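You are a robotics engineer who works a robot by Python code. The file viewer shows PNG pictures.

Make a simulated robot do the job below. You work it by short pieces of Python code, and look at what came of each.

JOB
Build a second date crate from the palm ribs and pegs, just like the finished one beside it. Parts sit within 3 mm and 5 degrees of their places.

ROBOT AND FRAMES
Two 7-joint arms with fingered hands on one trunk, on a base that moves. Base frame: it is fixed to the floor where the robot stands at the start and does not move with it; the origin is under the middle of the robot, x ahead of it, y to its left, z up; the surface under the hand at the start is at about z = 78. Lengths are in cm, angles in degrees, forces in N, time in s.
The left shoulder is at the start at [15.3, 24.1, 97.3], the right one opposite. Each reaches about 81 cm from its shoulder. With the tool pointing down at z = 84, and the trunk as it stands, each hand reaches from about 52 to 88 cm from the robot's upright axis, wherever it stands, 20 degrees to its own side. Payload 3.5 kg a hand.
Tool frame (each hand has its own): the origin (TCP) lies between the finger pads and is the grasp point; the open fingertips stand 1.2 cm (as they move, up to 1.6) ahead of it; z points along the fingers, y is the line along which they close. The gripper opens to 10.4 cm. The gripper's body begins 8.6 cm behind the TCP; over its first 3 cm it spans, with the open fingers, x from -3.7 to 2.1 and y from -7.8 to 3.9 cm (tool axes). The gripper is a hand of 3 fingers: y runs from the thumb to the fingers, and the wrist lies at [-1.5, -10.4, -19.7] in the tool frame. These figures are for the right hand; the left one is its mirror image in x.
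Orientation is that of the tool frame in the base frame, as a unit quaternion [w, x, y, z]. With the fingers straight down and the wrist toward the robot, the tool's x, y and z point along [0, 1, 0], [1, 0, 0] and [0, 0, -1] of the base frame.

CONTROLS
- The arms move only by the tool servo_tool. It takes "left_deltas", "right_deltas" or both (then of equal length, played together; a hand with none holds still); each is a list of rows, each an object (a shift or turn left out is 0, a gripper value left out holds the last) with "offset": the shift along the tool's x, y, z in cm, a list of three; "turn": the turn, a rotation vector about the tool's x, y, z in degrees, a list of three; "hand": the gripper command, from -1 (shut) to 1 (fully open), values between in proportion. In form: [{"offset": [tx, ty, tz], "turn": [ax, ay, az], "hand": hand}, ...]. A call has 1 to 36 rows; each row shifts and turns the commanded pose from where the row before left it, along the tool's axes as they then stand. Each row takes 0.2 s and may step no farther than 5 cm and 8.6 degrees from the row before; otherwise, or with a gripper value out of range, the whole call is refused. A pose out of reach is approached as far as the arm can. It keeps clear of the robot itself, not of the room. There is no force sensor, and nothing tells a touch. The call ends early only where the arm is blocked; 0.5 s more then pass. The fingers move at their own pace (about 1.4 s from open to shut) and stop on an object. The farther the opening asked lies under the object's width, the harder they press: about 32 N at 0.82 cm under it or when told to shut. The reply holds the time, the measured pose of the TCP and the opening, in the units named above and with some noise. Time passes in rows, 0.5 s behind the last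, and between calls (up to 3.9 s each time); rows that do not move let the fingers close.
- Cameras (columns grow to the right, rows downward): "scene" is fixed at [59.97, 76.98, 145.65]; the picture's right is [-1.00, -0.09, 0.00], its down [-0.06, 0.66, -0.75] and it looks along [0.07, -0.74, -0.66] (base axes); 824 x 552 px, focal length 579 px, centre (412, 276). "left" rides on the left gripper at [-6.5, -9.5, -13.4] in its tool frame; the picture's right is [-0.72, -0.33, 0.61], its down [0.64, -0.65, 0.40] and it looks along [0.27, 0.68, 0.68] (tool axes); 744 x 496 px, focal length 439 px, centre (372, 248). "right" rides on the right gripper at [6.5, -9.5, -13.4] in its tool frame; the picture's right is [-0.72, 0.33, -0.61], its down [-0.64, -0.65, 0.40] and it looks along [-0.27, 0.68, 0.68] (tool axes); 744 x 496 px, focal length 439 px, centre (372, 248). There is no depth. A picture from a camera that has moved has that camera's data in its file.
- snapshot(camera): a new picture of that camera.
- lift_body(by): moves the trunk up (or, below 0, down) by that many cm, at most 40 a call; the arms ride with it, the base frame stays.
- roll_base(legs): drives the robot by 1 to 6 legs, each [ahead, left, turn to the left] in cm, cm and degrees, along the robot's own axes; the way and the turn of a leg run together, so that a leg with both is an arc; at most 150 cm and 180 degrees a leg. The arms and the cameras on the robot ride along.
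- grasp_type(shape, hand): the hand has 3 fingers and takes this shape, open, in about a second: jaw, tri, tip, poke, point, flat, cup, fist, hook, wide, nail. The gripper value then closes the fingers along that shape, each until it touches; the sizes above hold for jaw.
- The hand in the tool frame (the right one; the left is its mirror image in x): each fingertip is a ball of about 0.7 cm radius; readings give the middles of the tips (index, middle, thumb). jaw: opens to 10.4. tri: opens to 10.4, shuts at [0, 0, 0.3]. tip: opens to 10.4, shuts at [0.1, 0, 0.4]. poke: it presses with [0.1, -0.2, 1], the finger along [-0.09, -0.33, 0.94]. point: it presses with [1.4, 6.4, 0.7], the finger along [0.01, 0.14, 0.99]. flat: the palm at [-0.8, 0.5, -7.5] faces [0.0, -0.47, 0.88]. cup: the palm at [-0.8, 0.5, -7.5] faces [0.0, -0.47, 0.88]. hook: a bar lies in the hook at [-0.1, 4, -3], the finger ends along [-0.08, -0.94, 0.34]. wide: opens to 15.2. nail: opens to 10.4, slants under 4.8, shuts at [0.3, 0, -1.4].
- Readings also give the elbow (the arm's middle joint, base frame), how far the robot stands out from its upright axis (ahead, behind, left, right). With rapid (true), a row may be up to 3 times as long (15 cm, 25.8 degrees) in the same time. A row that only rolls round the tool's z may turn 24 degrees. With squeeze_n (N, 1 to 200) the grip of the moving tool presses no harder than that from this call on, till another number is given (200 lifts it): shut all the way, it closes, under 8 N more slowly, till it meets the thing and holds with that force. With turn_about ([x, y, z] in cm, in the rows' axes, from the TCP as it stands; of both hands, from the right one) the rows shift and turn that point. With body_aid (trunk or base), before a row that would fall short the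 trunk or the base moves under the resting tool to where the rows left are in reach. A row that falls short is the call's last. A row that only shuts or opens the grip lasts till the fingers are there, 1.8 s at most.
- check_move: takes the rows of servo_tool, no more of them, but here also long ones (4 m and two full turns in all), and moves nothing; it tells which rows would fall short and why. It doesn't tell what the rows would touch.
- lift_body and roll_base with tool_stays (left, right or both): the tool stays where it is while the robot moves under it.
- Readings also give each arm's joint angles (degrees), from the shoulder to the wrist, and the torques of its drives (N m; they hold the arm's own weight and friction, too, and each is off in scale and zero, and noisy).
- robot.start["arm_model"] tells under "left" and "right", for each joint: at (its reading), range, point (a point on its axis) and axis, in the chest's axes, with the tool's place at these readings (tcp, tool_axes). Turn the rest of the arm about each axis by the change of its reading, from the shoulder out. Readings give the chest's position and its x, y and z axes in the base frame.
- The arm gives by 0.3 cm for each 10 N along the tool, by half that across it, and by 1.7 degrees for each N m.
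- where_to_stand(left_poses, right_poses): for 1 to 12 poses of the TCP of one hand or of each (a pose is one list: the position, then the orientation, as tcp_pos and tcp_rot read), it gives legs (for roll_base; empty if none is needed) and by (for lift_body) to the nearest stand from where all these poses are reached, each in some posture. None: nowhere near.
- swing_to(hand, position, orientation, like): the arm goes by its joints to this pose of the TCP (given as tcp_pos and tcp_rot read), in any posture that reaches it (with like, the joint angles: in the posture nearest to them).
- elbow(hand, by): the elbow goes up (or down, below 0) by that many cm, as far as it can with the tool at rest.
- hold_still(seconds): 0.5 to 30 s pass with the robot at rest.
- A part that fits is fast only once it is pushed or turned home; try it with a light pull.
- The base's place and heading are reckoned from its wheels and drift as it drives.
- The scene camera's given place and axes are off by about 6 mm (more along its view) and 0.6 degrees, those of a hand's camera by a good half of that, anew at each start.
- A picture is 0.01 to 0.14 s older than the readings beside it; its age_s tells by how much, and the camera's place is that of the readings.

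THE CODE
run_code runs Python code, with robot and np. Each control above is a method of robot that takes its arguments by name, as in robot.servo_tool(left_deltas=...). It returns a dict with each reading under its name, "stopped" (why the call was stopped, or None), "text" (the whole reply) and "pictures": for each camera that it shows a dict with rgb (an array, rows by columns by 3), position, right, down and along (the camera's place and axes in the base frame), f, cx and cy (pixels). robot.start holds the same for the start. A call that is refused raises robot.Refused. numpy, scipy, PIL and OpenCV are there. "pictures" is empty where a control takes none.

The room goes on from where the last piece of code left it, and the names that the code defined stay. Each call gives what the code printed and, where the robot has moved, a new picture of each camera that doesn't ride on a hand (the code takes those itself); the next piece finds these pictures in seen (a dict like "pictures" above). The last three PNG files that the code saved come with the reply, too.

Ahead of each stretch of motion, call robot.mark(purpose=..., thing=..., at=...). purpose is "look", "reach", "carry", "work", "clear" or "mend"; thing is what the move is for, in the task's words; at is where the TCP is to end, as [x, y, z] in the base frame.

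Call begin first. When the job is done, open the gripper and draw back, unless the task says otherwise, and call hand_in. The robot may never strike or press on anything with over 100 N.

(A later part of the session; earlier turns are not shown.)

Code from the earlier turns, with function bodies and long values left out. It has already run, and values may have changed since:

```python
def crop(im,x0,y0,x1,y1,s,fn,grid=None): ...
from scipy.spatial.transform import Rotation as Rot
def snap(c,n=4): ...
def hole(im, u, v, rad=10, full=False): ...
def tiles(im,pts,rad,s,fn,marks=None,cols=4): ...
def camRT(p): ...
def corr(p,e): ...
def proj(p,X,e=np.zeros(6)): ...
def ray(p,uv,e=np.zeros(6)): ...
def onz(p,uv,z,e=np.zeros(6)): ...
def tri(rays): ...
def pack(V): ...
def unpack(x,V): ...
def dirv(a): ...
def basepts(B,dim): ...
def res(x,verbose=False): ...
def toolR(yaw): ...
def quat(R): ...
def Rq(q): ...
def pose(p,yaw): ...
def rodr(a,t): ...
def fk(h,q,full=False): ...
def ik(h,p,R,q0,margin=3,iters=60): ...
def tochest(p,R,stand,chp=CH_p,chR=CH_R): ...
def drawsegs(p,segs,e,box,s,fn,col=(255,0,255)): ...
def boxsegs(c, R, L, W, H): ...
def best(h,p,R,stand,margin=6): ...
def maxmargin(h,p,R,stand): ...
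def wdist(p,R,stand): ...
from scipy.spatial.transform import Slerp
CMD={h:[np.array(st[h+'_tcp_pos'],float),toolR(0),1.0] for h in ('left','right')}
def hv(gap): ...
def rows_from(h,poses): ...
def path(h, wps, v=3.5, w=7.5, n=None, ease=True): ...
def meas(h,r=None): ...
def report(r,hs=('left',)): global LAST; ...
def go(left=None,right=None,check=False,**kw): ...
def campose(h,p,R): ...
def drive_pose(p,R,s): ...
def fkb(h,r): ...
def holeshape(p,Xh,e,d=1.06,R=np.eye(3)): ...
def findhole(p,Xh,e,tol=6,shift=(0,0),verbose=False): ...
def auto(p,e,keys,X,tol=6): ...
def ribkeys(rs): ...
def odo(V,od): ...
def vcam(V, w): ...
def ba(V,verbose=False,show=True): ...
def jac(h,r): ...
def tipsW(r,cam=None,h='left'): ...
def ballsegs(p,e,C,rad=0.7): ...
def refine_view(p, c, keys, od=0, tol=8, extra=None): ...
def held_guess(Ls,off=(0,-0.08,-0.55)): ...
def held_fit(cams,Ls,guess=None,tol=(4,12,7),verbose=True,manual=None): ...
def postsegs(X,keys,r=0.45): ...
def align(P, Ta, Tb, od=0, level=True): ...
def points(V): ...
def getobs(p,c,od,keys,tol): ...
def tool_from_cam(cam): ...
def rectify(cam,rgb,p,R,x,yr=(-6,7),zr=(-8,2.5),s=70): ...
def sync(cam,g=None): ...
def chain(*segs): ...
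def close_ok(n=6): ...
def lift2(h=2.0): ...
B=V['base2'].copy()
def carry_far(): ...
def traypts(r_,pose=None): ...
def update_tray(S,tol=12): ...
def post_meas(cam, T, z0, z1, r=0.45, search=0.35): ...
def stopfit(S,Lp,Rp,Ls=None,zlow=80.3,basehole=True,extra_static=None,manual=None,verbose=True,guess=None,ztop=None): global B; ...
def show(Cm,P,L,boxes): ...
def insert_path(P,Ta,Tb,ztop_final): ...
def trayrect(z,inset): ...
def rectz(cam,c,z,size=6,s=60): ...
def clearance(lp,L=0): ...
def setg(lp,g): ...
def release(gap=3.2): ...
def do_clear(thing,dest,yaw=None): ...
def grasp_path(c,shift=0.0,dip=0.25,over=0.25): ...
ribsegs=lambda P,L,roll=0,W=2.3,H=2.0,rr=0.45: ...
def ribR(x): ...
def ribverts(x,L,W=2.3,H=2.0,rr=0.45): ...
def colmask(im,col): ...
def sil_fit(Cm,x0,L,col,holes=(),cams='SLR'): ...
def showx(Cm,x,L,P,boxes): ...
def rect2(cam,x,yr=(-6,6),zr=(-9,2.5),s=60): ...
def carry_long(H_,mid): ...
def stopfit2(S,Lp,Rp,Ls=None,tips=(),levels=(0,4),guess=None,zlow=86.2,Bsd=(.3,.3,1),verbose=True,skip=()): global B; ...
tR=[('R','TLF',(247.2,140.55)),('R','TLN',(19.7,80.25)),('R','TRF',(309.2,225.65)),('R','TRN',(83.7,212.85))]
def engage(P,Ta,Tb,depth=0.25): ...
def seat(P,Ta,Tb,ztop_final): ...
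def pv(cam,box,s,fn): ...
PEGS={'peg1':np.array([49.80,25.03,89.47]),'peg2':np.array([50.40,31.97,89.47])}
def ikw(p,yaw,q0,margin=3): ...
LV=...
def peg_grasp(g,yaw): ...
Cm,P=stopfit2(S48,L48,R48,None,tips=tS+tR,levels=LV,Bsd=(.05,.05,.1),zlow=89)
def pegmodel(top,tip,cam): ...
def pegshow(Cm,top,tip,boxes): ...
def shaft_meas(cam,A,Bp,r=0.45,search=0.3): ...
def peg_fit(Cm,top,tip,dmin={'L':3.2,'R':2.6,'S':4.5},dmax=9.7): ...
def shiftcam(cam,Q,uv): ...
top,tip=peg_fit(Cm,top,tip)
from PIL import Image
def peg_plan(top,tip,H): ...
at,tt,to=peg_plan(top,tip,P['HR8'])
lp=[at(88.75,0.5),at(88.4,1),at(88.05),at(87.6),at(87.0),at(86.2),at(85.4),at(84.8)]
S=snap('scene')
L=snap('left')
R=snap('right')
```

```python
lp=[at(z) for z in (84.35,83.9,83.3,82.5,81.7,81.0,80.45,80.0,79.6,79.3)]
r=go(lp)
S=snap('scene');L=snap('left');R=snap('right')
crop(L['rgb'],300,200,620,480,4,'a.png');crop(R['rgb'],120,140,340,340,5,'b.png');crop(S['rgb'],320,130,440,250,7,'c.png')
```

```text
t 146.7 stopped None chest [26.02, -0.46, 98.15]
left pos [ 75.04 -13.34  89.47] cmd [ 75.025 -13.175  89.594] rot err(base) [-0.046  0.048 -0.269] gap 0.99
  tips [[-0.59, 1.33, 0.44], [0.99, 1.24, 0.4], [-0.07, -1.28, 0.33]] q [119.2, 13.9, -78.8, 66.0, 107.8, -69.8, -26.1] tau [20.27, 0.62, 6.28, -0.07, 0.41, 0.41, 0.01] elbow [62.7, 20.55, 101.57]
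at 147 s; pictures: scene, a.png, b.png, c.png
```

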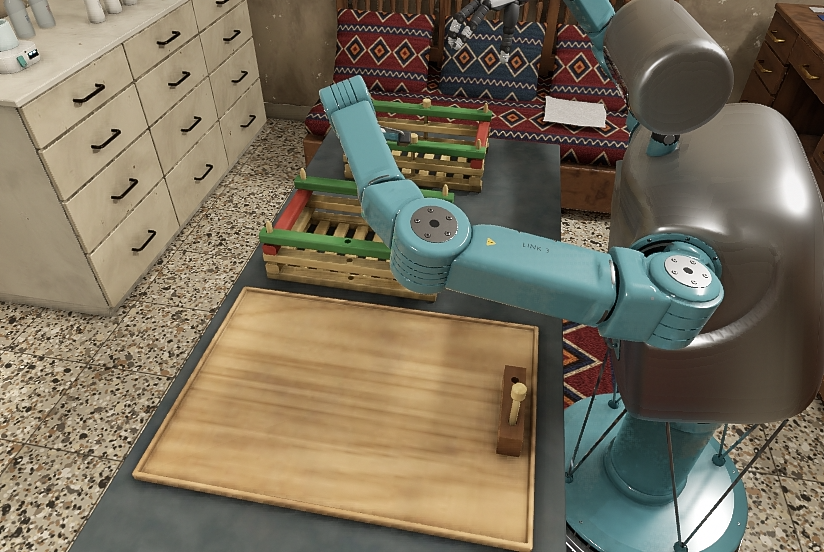

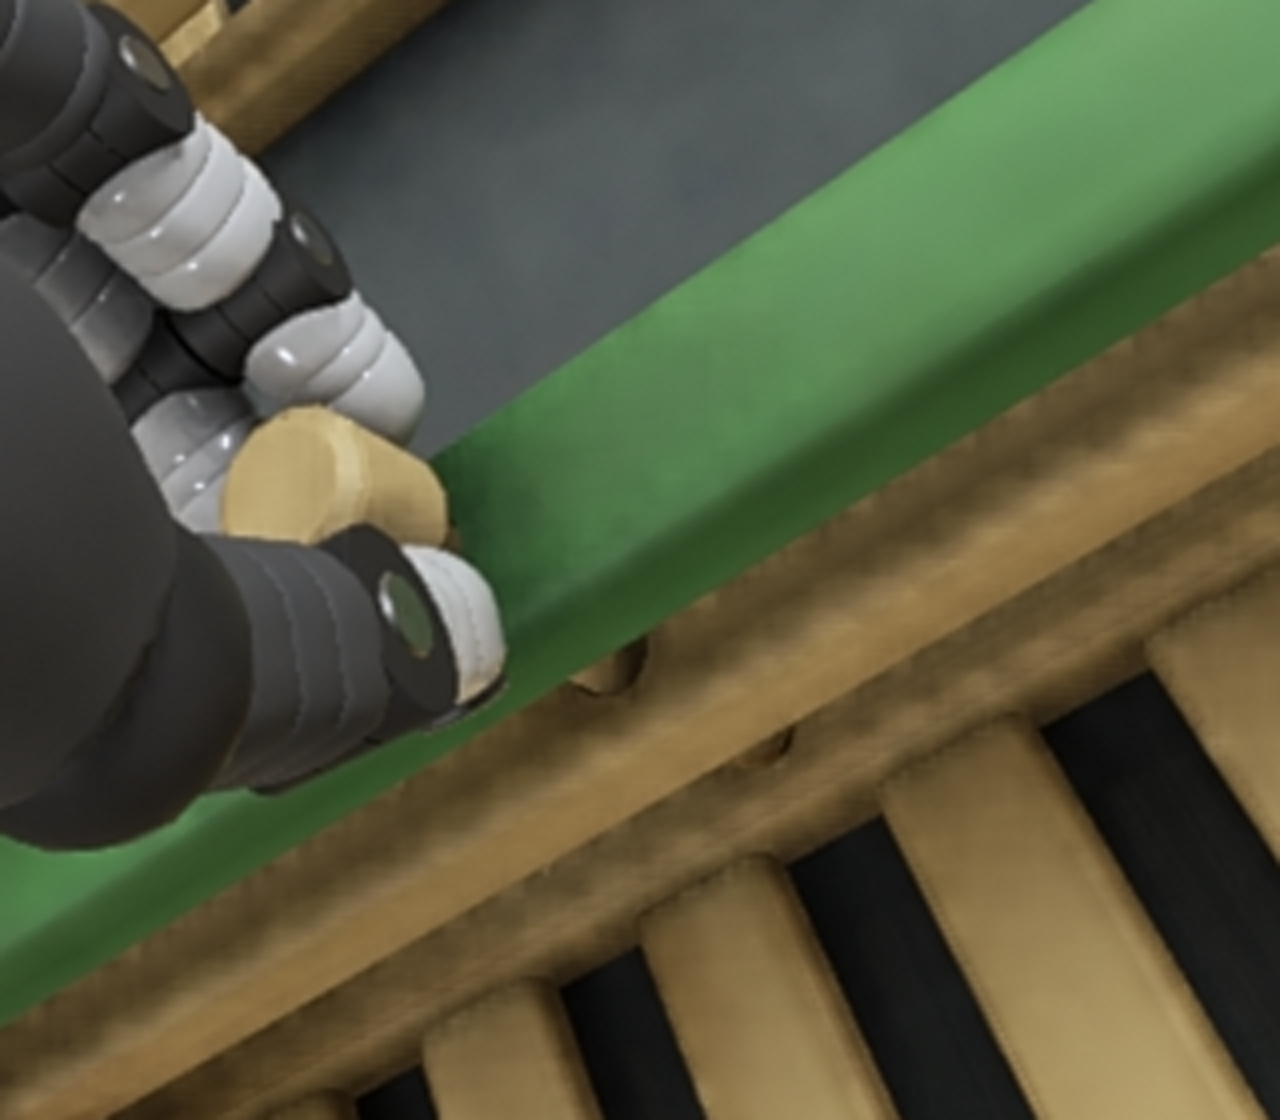

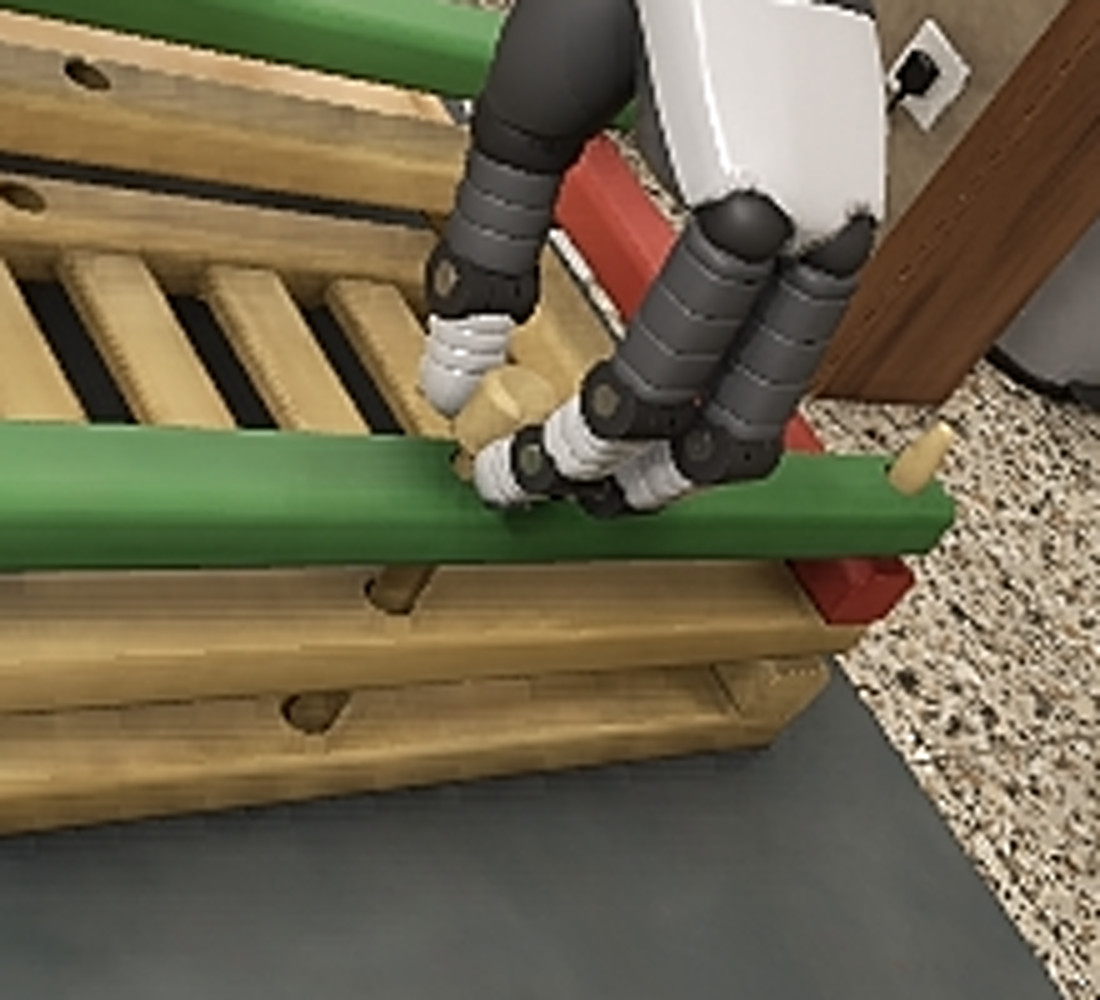

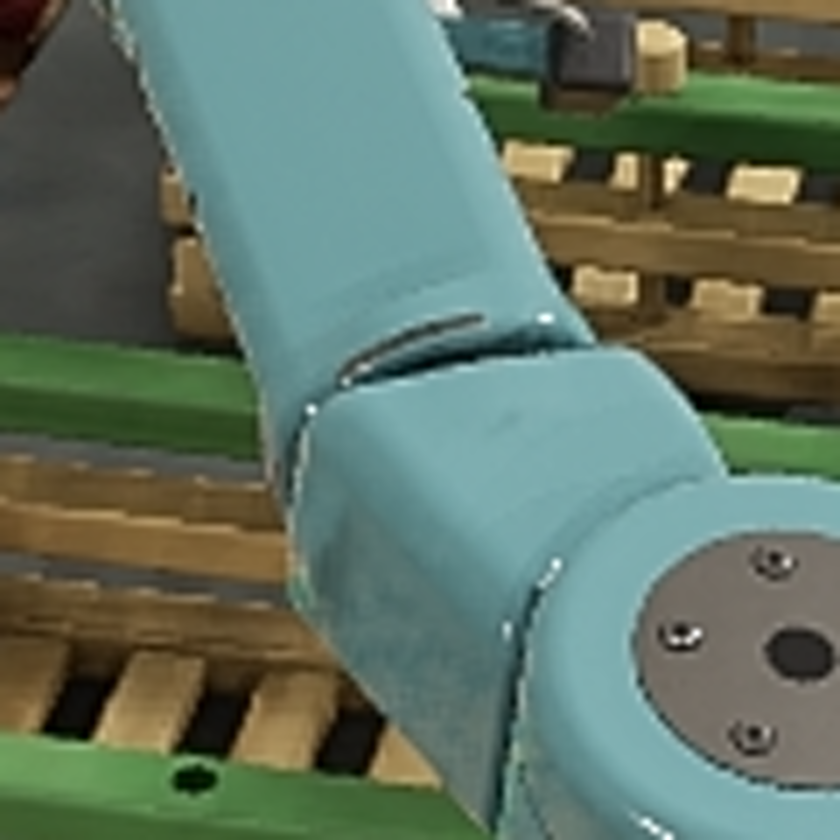

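```python
r=go([at(79.0),at(78.78)])
L=snap('left');R=snap('right')
crop(L['rgb'],330,270,470,400,8,'a.png');crop(R['rgb'],180,190,280,280,10,'b.png')
```

```text
t 147.4 stopped None chest [26.0, -0.45, 98.15]
left pos [ 75.04 -13.29  89.09] cmd [ 75.025 -13.175  89.074] rot err(base) [-0.046  0.048 -0.269] gap 0.94
  tips [[-0.59, 1.33, 0.44], [1.14, 1.22, 0.43], [-0.04, -1.32, 0.34]] q [118.7, 14.1, -78.9, 66.4, 107.5, -69.4, -26.1] tau [18.83, 0.63, 5.59, 0.22, 0.19, 0.34, 0.0] elbow [62.98, 20.84, 101.42]
at 147 s; pictures: scene, a.png, b.png
```

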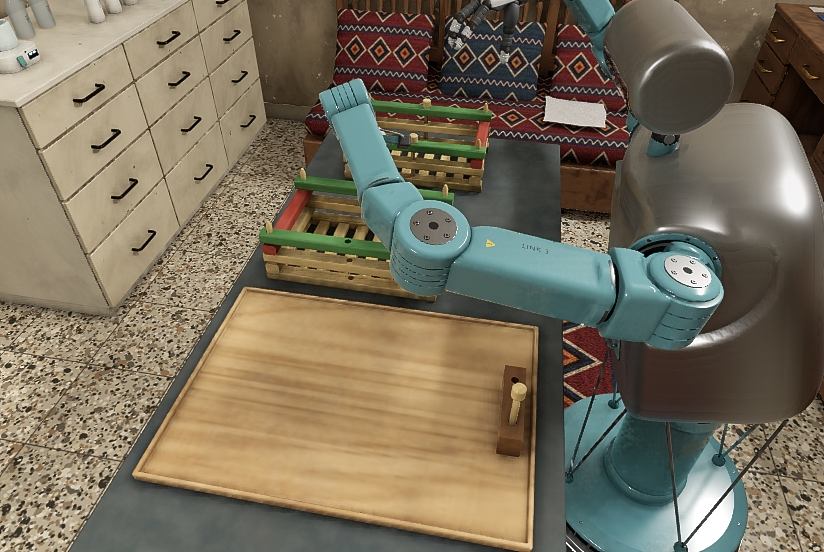

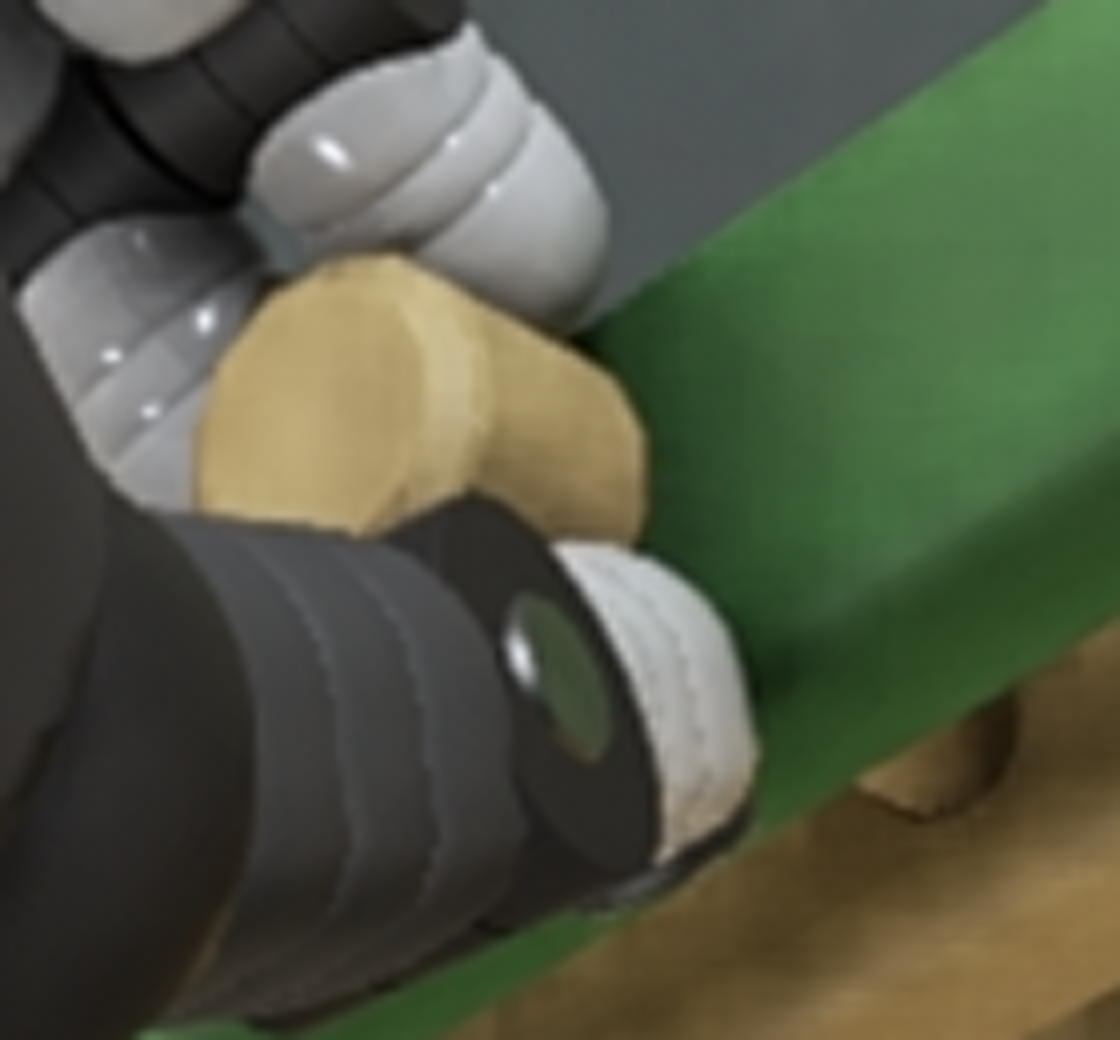

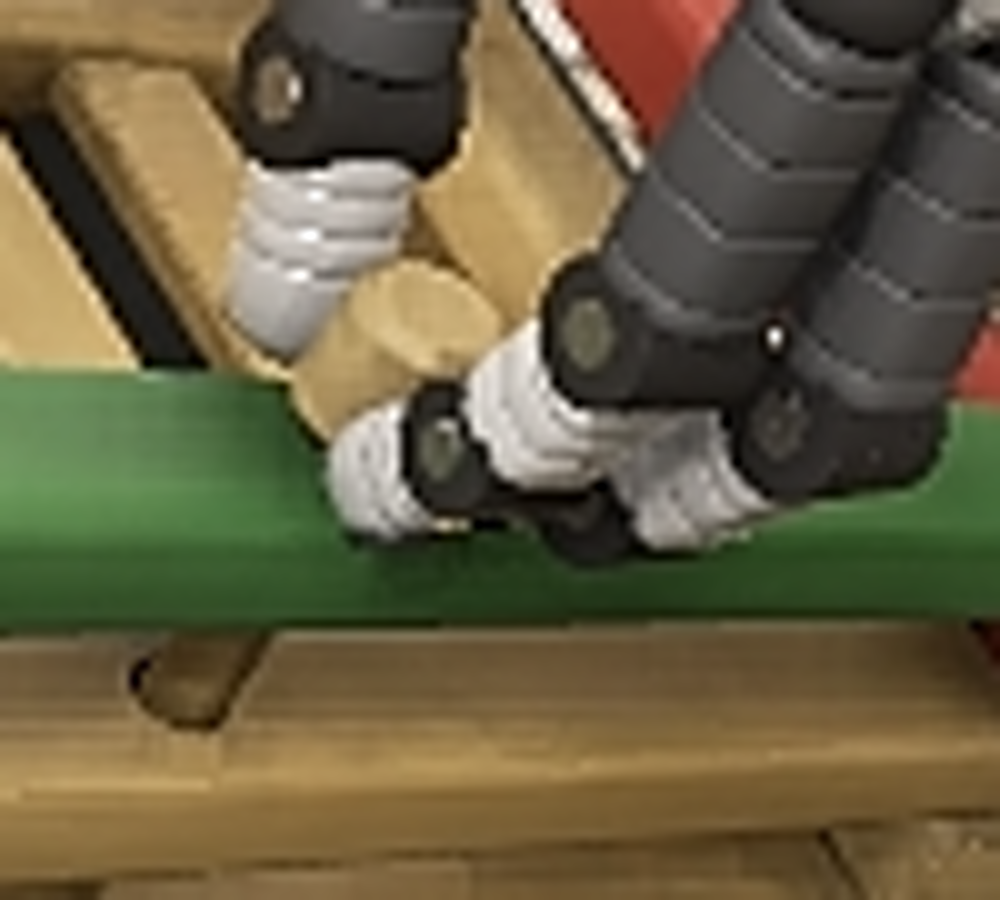

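```python
S=snap('scene')
P_old=dict(P);B_old=B.copy()
sk=[(c,k) for c in 'LRS' for k in ['HR','HR4','HR8']]
Cm,P=stopfit2(S,L,R,None,tips=tR,levels=LV,Bsd=(.05,.05,.1),zlow=89,skip=sk)
H=P['HR8'];print(H)
for c,uv in (('L',(330+312/8-0.5,270+402/8-0.5)),('R',(180+43.2-0.5,190+31.5-0.5))):
    t,d=ray(Cm[c],uv)
    s=((H-t)[:2]@d[:2])/(d[:2]@d[:2]);print(c,t+d*s-H)
print(tool_from_cam(Cm['L'])[0])
tp=H+[0,0,1.5];pegshow(Cm,tp,tp-[0,0,10.8],{'L':((330,270,470,400),8),'R':((180,190,280,280),10)})
```

```text
R TLF [-0.01 -0.17]; R TLN [ 0.27 -0.05]; R TRF [-0.03  0.15]; R TRN [ 0.11 -0.31]; S HL [ 0.02 -0.05]; S HL4 [0.05 0.09]; S HL8 [-0.01 -0.08]; R HL [-0.08 -0.07]; R HL4 [0.04 0.09]; R HL8 [-0.06  0.04]; 
nL [0. 0. 0. 0. 0. 0.] nR [ 0.106  0.103  0.065  0.095  0.018 -0.009]
base [76.018 -4.987 -5.455] d [ 0.002 -0.008 -0.005] sd [0.021 0.026 0.073] upper [('L', 4), ('L', 8), ('R', 4), ('R', 8)] [-0.009  0.045  0.038  0.033  0.     0.     0.     0.   ]
[ 75.209 -13.448  87.958]
L [-0.159 -0.099  2.041]
R [-0.097  0.134  1.834]
[ 74.937 -13.271  89.179]
at 147 s; pictures: a.png, b.png
```

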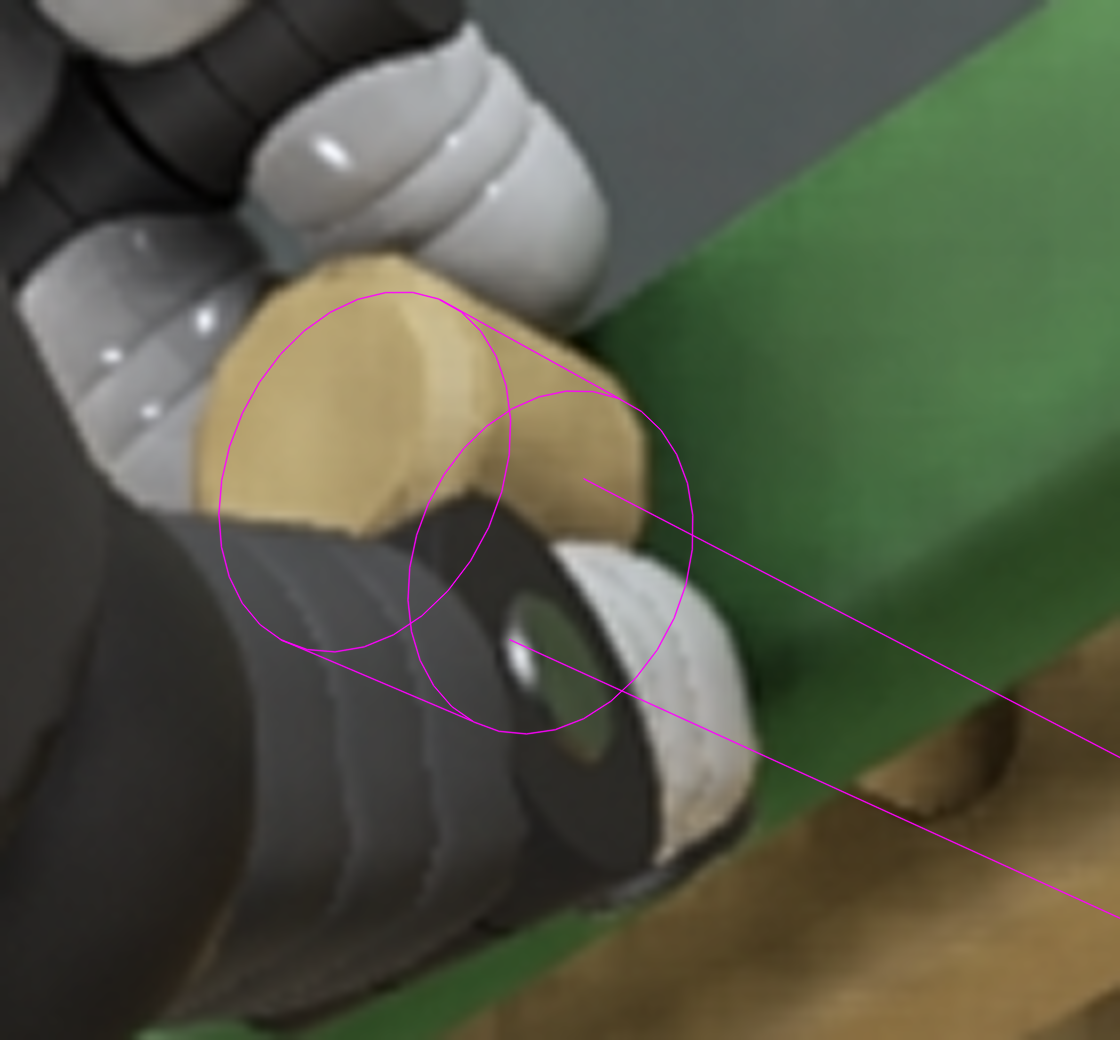

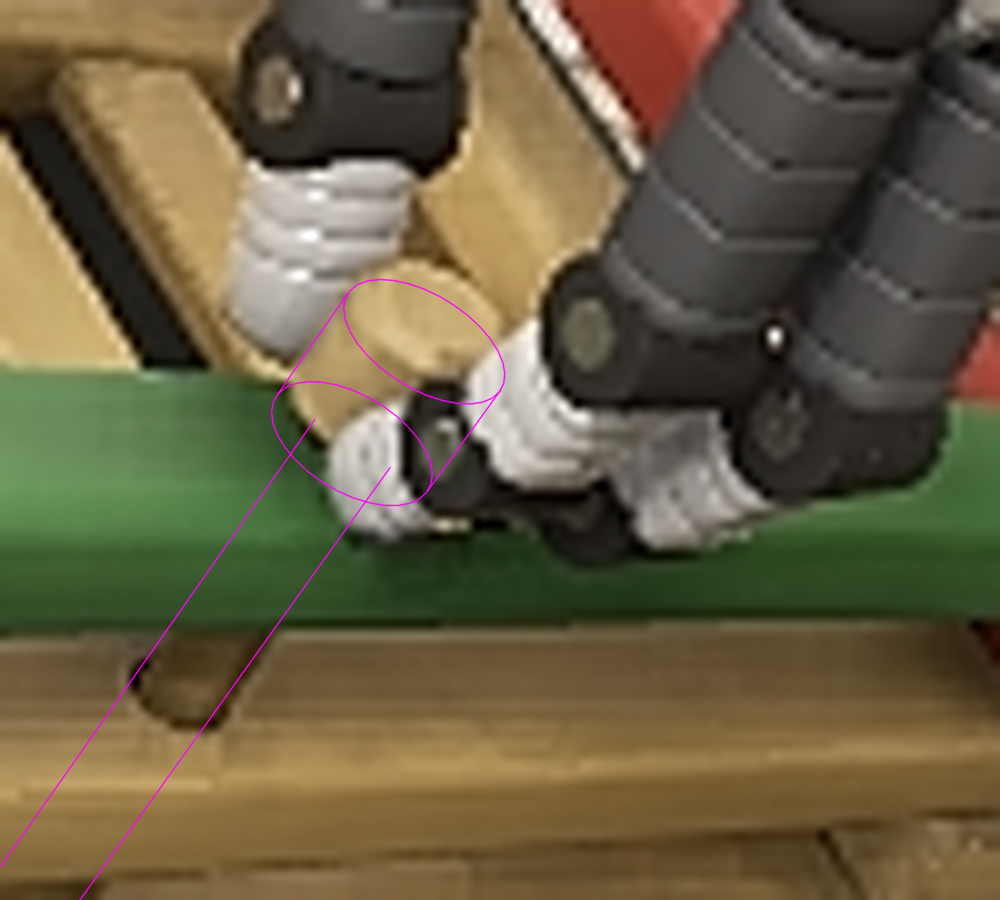

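```python
p,Rr,_=CMD['left']
robot.mark(purpose='clear',thing='first peg',at=[75.0,-13.2,91.8])
lp=[(p+[0,0,0.12],Rr,hv(2.4)),(p+[0,0,0.2],Rr,hv(3.2)),(p+[0,0,0.3],Rr,hv(3.2)),(p+[0,0,0.9],Rr,hv(3.2)),(p+[0,0,1.9],Rr,hv(3.2)),(p+[0,0,2.6],Rr,hv(3.2))]
r=go(lp)
S=snap('scene');L=snap('left');R=snap('right')
crop(L['rgb'],350,270,510,420,7,'a.png');crop(R['rgb'],180,190,280,280,10,'b.png')
```

```text
t 149.9 stopped None chest [26.02, -0.46, 98.14]
left pos [ 75.13 -13.25  91.66] cmd [ 75.025 -13.175  91.674] rot err(base) [-0.046  0.048 -0.269] gap 3.22
  tips [[-0.56, 2.3, 0.4], [1.08, 2.3, 0.37], [-0.01, -2.36, 0.29]] q [120.9, 12.9, -77.3, 63.8, 108.3, -72.3, -26.2] tau [20.4, 0.15, 5.99, 0.12, 0.4, 0.41, 0.03] elbow [62.62, 20.59, 102.33]
at 150 s; pictures: scene, a.png, b.png
```

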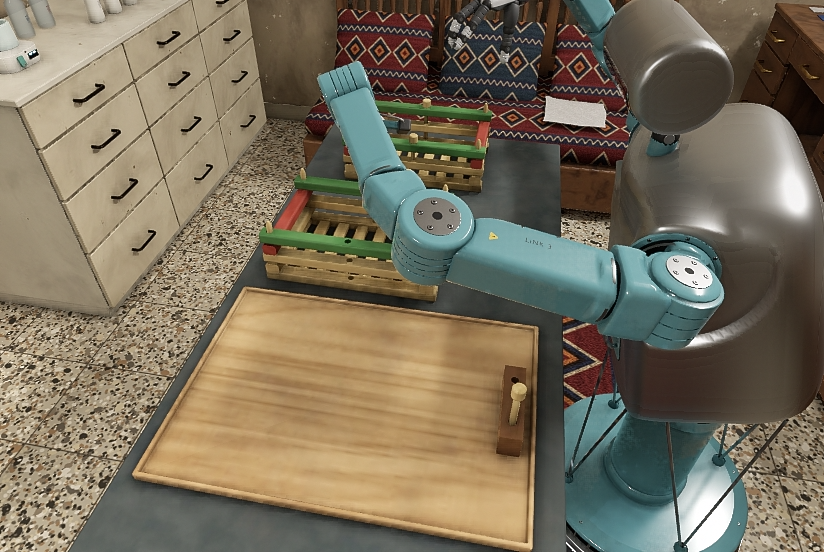

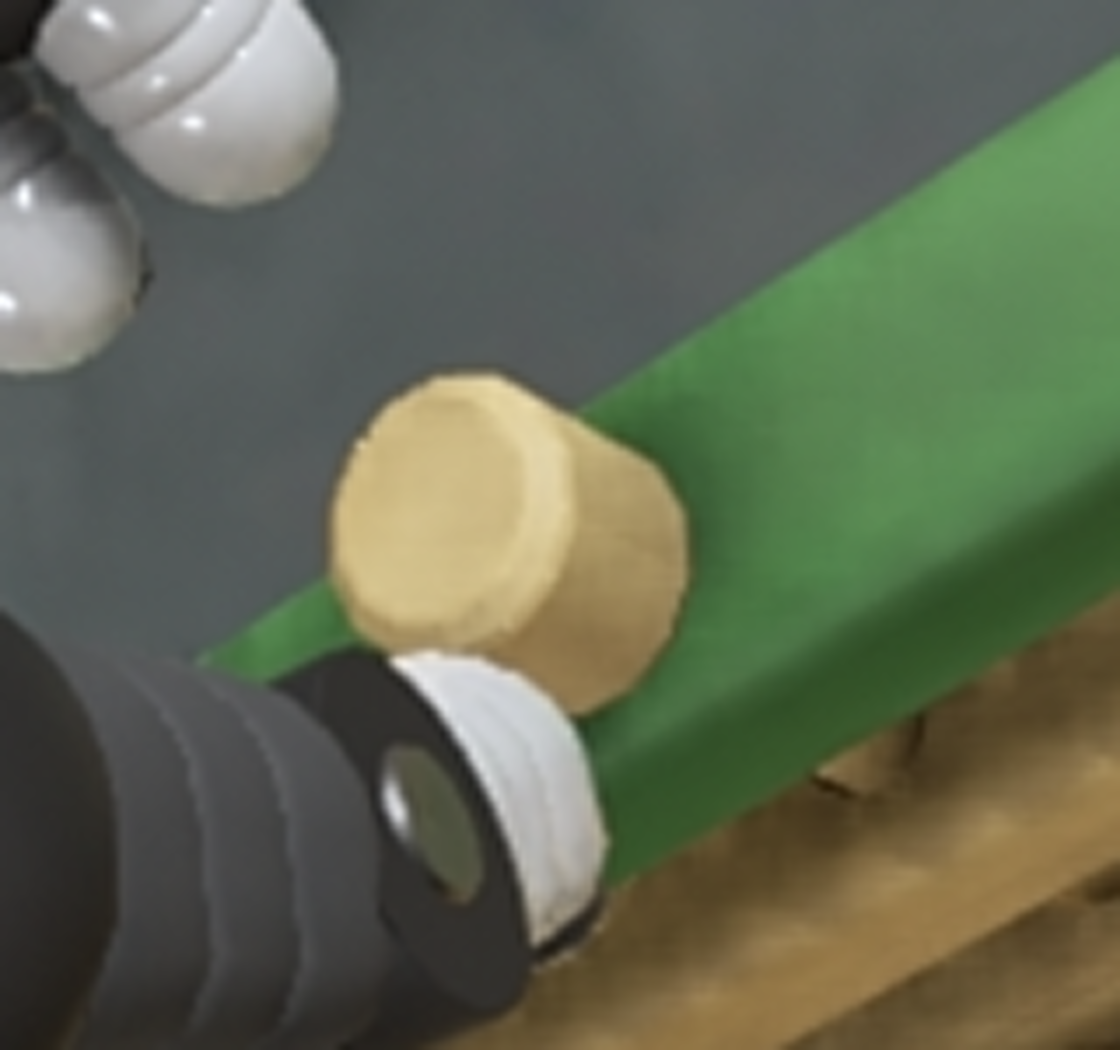

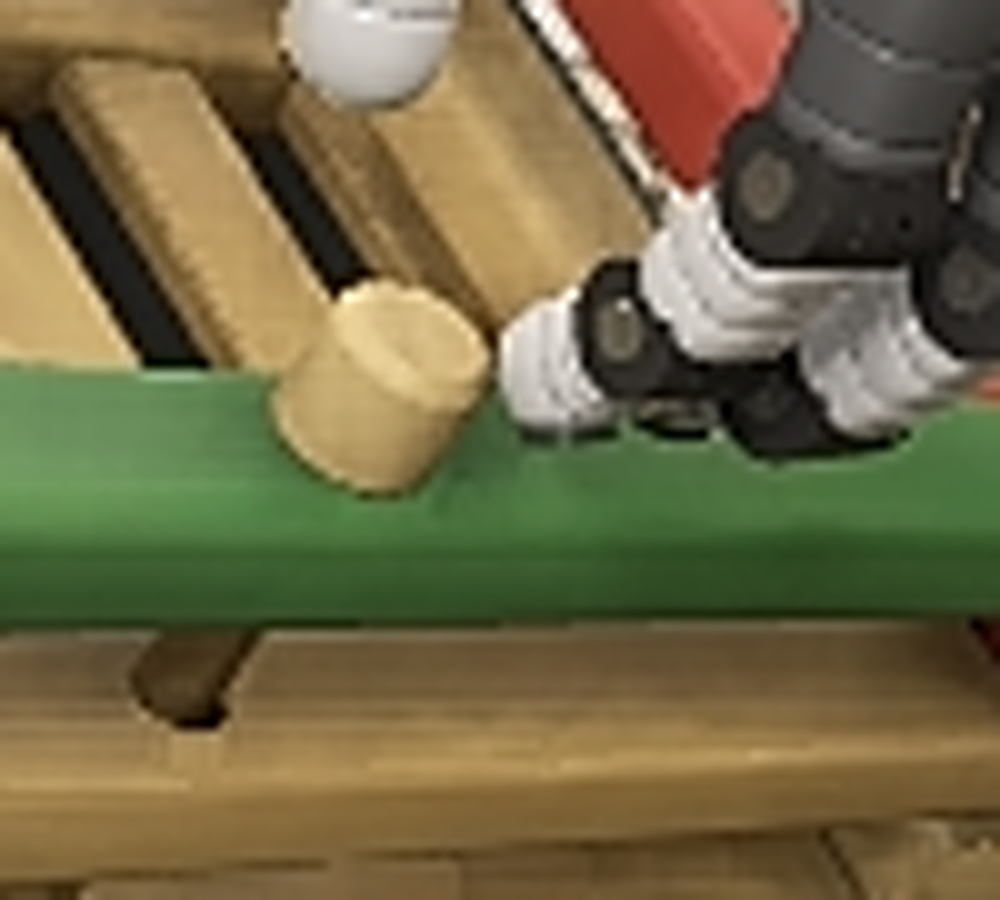

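```python
Cm,P=stopfit2(S,L,R,None,tips=tR,levels=LV,Bsd=(.05,.05,.1),zlow=89,skip=sk)
H=P['HR8'];print(H)
Qs={}
for c,uv in (('L',(350+430/7-0.5,270+510/7-0.5)),('R',(180+41.3-0.5,190+33.7-0.5))):
    t,d=ray(Cm[c],uv)
    s=((H-t)[:2]@d[:2])/(d[:2]@d[:2]);print(c,t+d*s-H);Qs[c]=uv
tp=H+[0,0.05,1.5];pegshow(Cm,tp,tp-[0,0,10.8],{'L':((350,270,510,420),7),'R':((180,190,280,280),10)})
crop(R['rgb'],230,345,330,435,10,'c.png')
```

```text
R TLF [-0.07 -0.31]; R TLN [ 0.17 -0.25]; R TRF [-0.1   0.08]; R TRN [ 0.09 -0.36]; S HL [ 0.04 -0.06]; S HL4 [0.03 0.09]; S HL8 [-0.02 -0.09]; R HL [0.02 0.  ]; R HL4 [0.03 0.12]; R HL8 [-0.08  0.04]; 
nL [0. 0. 0. 0. 0. 0.] nR [ 0.086  0.116  0.092  0.053 -0.01  -0.02 ]
base [76.018 -4.99  -5.435] d [ 0.    -0.004  0.021] sd [0.021 0.026 0.074] upper [('L', 4), ('L', 8), ('R', 4), ('R', 8)] [-0.012  0.054  0.049  0.031  0.     0.     0.     0.   ]
[ 75.212 -13.452  87.958]
L [-0.05  -0.032  1.635]
R [-0.11   0.151  1.479]
at 150 s; pictures: a.png, b.png, c.png
```

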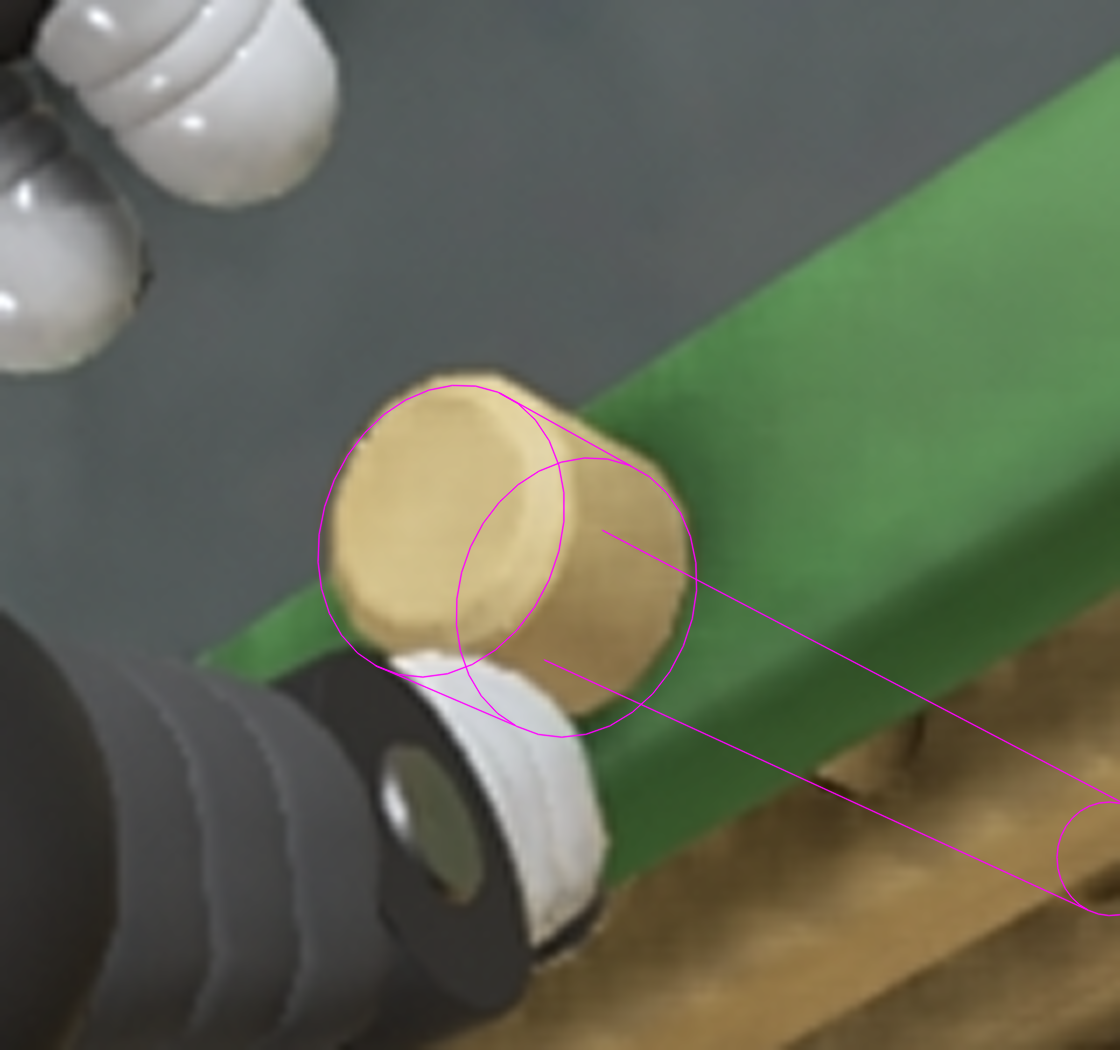

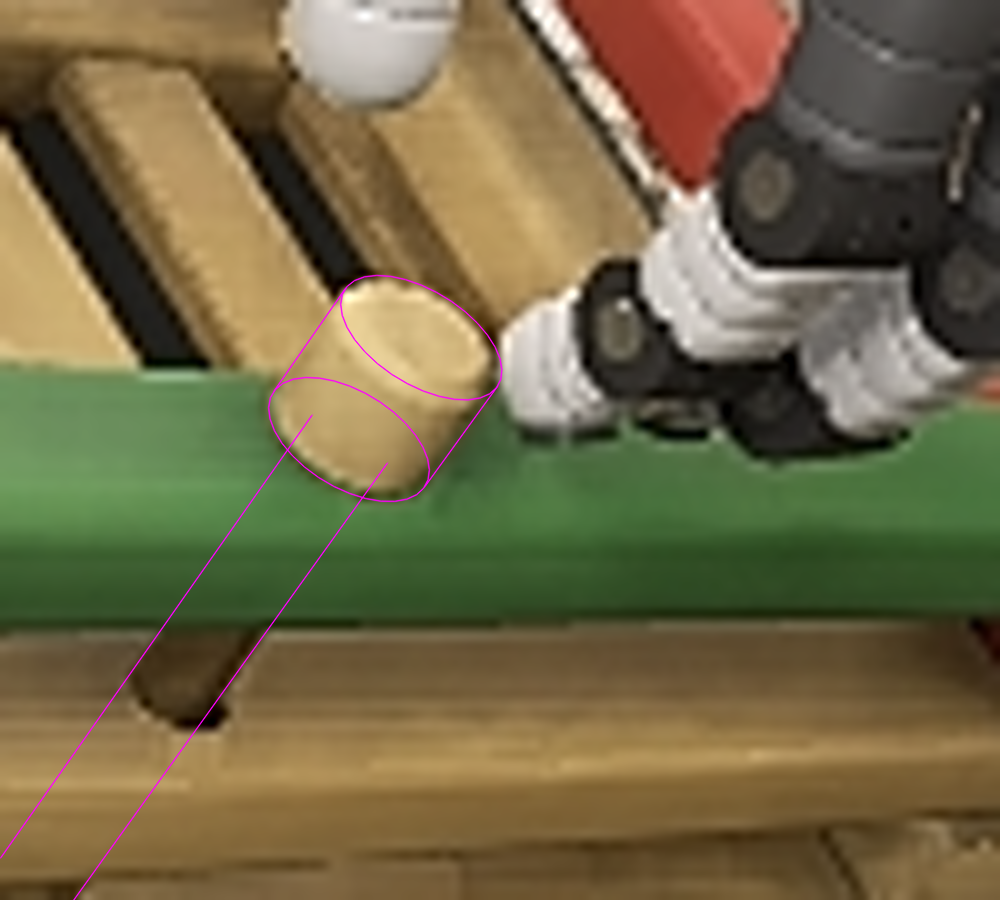

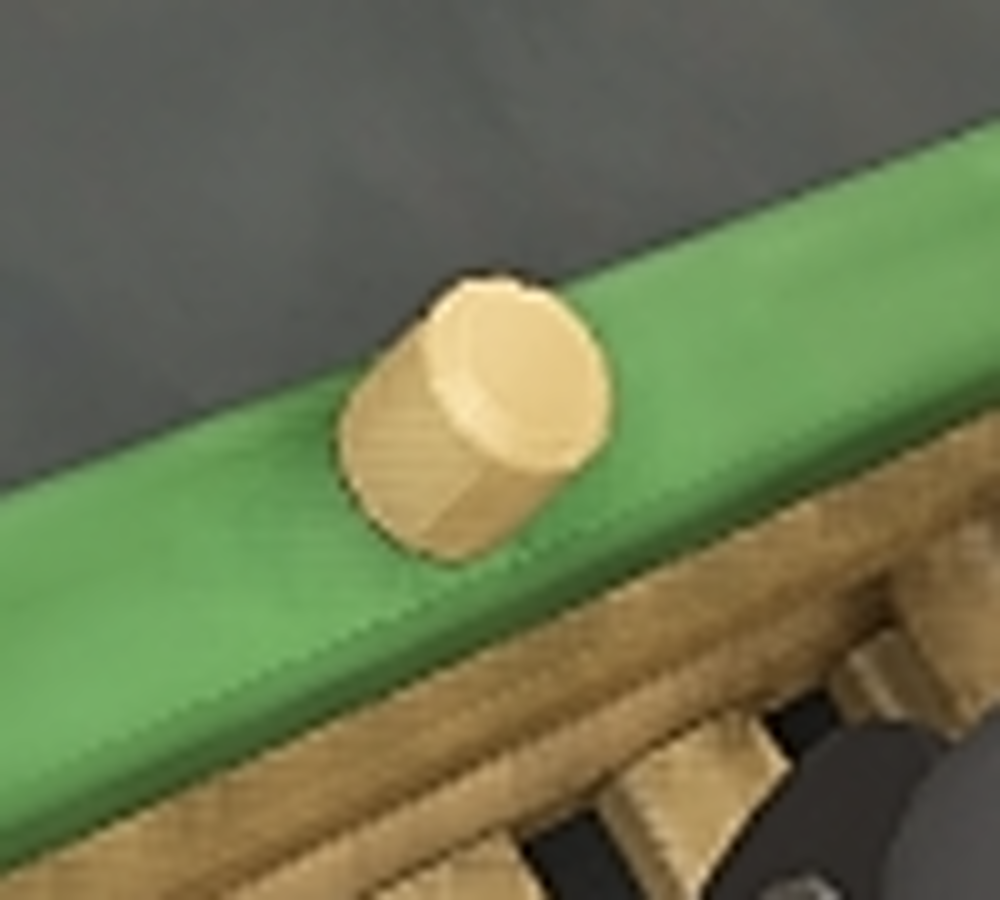

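```python
print(PEGS)
PEGS['peg1']=P['HR8']+[0,0,1.5]
g2=np.array(PEGS['peg2'],float)
for yaw in (-90,-95,-100):
    Rg=toolR(yaw);t=g2-Rg[:,0]*0.22-Rg[:,1]*0.08
    lp=path('left',[((74.3,-11,94.0),None,None),((66,6,95),None,hv(3.6)),((53,27.5,94),yaw,None),((t[0],t[1],91.8),yaw,None)],v=4.3)
    print(yaw,len(lp));clearance(lp);go(lp+[(np.array([t[0],t[1],88.95]),Rg,hv(3.6))],check=True)
```

```text
{'peg1': array([49.8 , 25.03, 89.47]), 'peg2': array([50.4 , 31.97, 89.47])}
-90 15
15 rows; clearance 1.8peg1 3.0peg1 4.2peg1 6.6peg1 5.8LN 4.7LN 4.0LN 4.5LN 6.3LN 8.9LN 8.7peg2 5.4peg2 3.1peg2 1.8peg2 1.6peg2
every row is in reach
left fingertips at the last pose, as now bent (base frame): [[49.6, 29.5, 88.3], [51.3, 29.5, 88.3], [50.2, 34.2, 88.4]]
-95 15
15 rows; clearance 1.8peg1 3.0peg1 4.2peg1 6.6peg1 5.8LN 4.7LN 4.0LN 4.5LN 6.2LN 8.9LN 8.8peg2 5.5peg2 3.2peg2 1.8peg2 1.6peg2
every row is in reach
left fingertips at the last pose, as now bent (base frame): [[49.4, 29.6, 88.3], [51.1, 29.5, 88.3], [50.4, 34.2, 88.4]]
-100 15
15 rows; clearance 1.8peg1 3.0peg1 4.2peg1 6.6peg1 5.8LN 4.7LN 4.0LN 4.5LN 6.2LN 9.0LN 8.9peg2 5.6peg2 3.2peg2 1.9peg2 1.6peg2
every row is in reach
left fingertips at the last pose, as now bent (base frame): [[49.2, 29.7, 88.3], [50.9, 29.4, 88.3], [50.6, 34.2, 88.3]]
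at 150 s; pictures: scene
```

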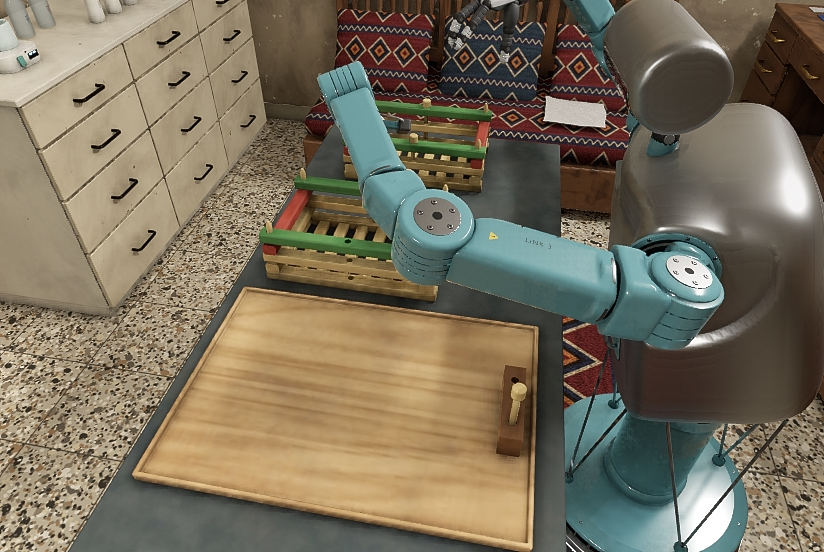

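```python
yaw=-90;Rg=toolR(yaw);t=g2-Rg[:,0]*0.22-Rg[:,1]*0.08
robot.mark(purpose='reach',thing='second peg',at=[float(t[0]),float(t[1]),88.95])
lp=path('left',[((74.3,-11,94.0),None,None),((66,6,95),None,hv(3.6)),((53,27.5,94),yaw,None),((t[0],t[1],91.8),yaw,None)],v=4.0)
r=go(lp)
S=snap('scene');L=snap('left');R=snap('right')
Image.fromarray(L['rgb']).resize((1488,992)).save('a.png');crop(S['rgb'],460,340,580,470,7,'b.png')
```

```text
t 153.5 stopped None chest [26.01, -0.58, 97.92]
left pos [50.29 31.81 91.52] cmd [50.18 32.05 91.8 ] rot err(base) [-0.344 -0.344  0.115] gap 3.56
  tips [[-0.61, 2.5, 0.37], [1.11, 2.59, 0.4], [0.0, -2.57, 0.29]] q [122.5, 112.6, -65.3, 128.2, 140.8, -95.9, -48.1] tau [0.09, -2.16, 4.71, -1.34, 0.5, 0.22, 0.02] elbow [30.14, 53.05, 96.8]
at 153 s; pictures: scene, a.png, b.png
```

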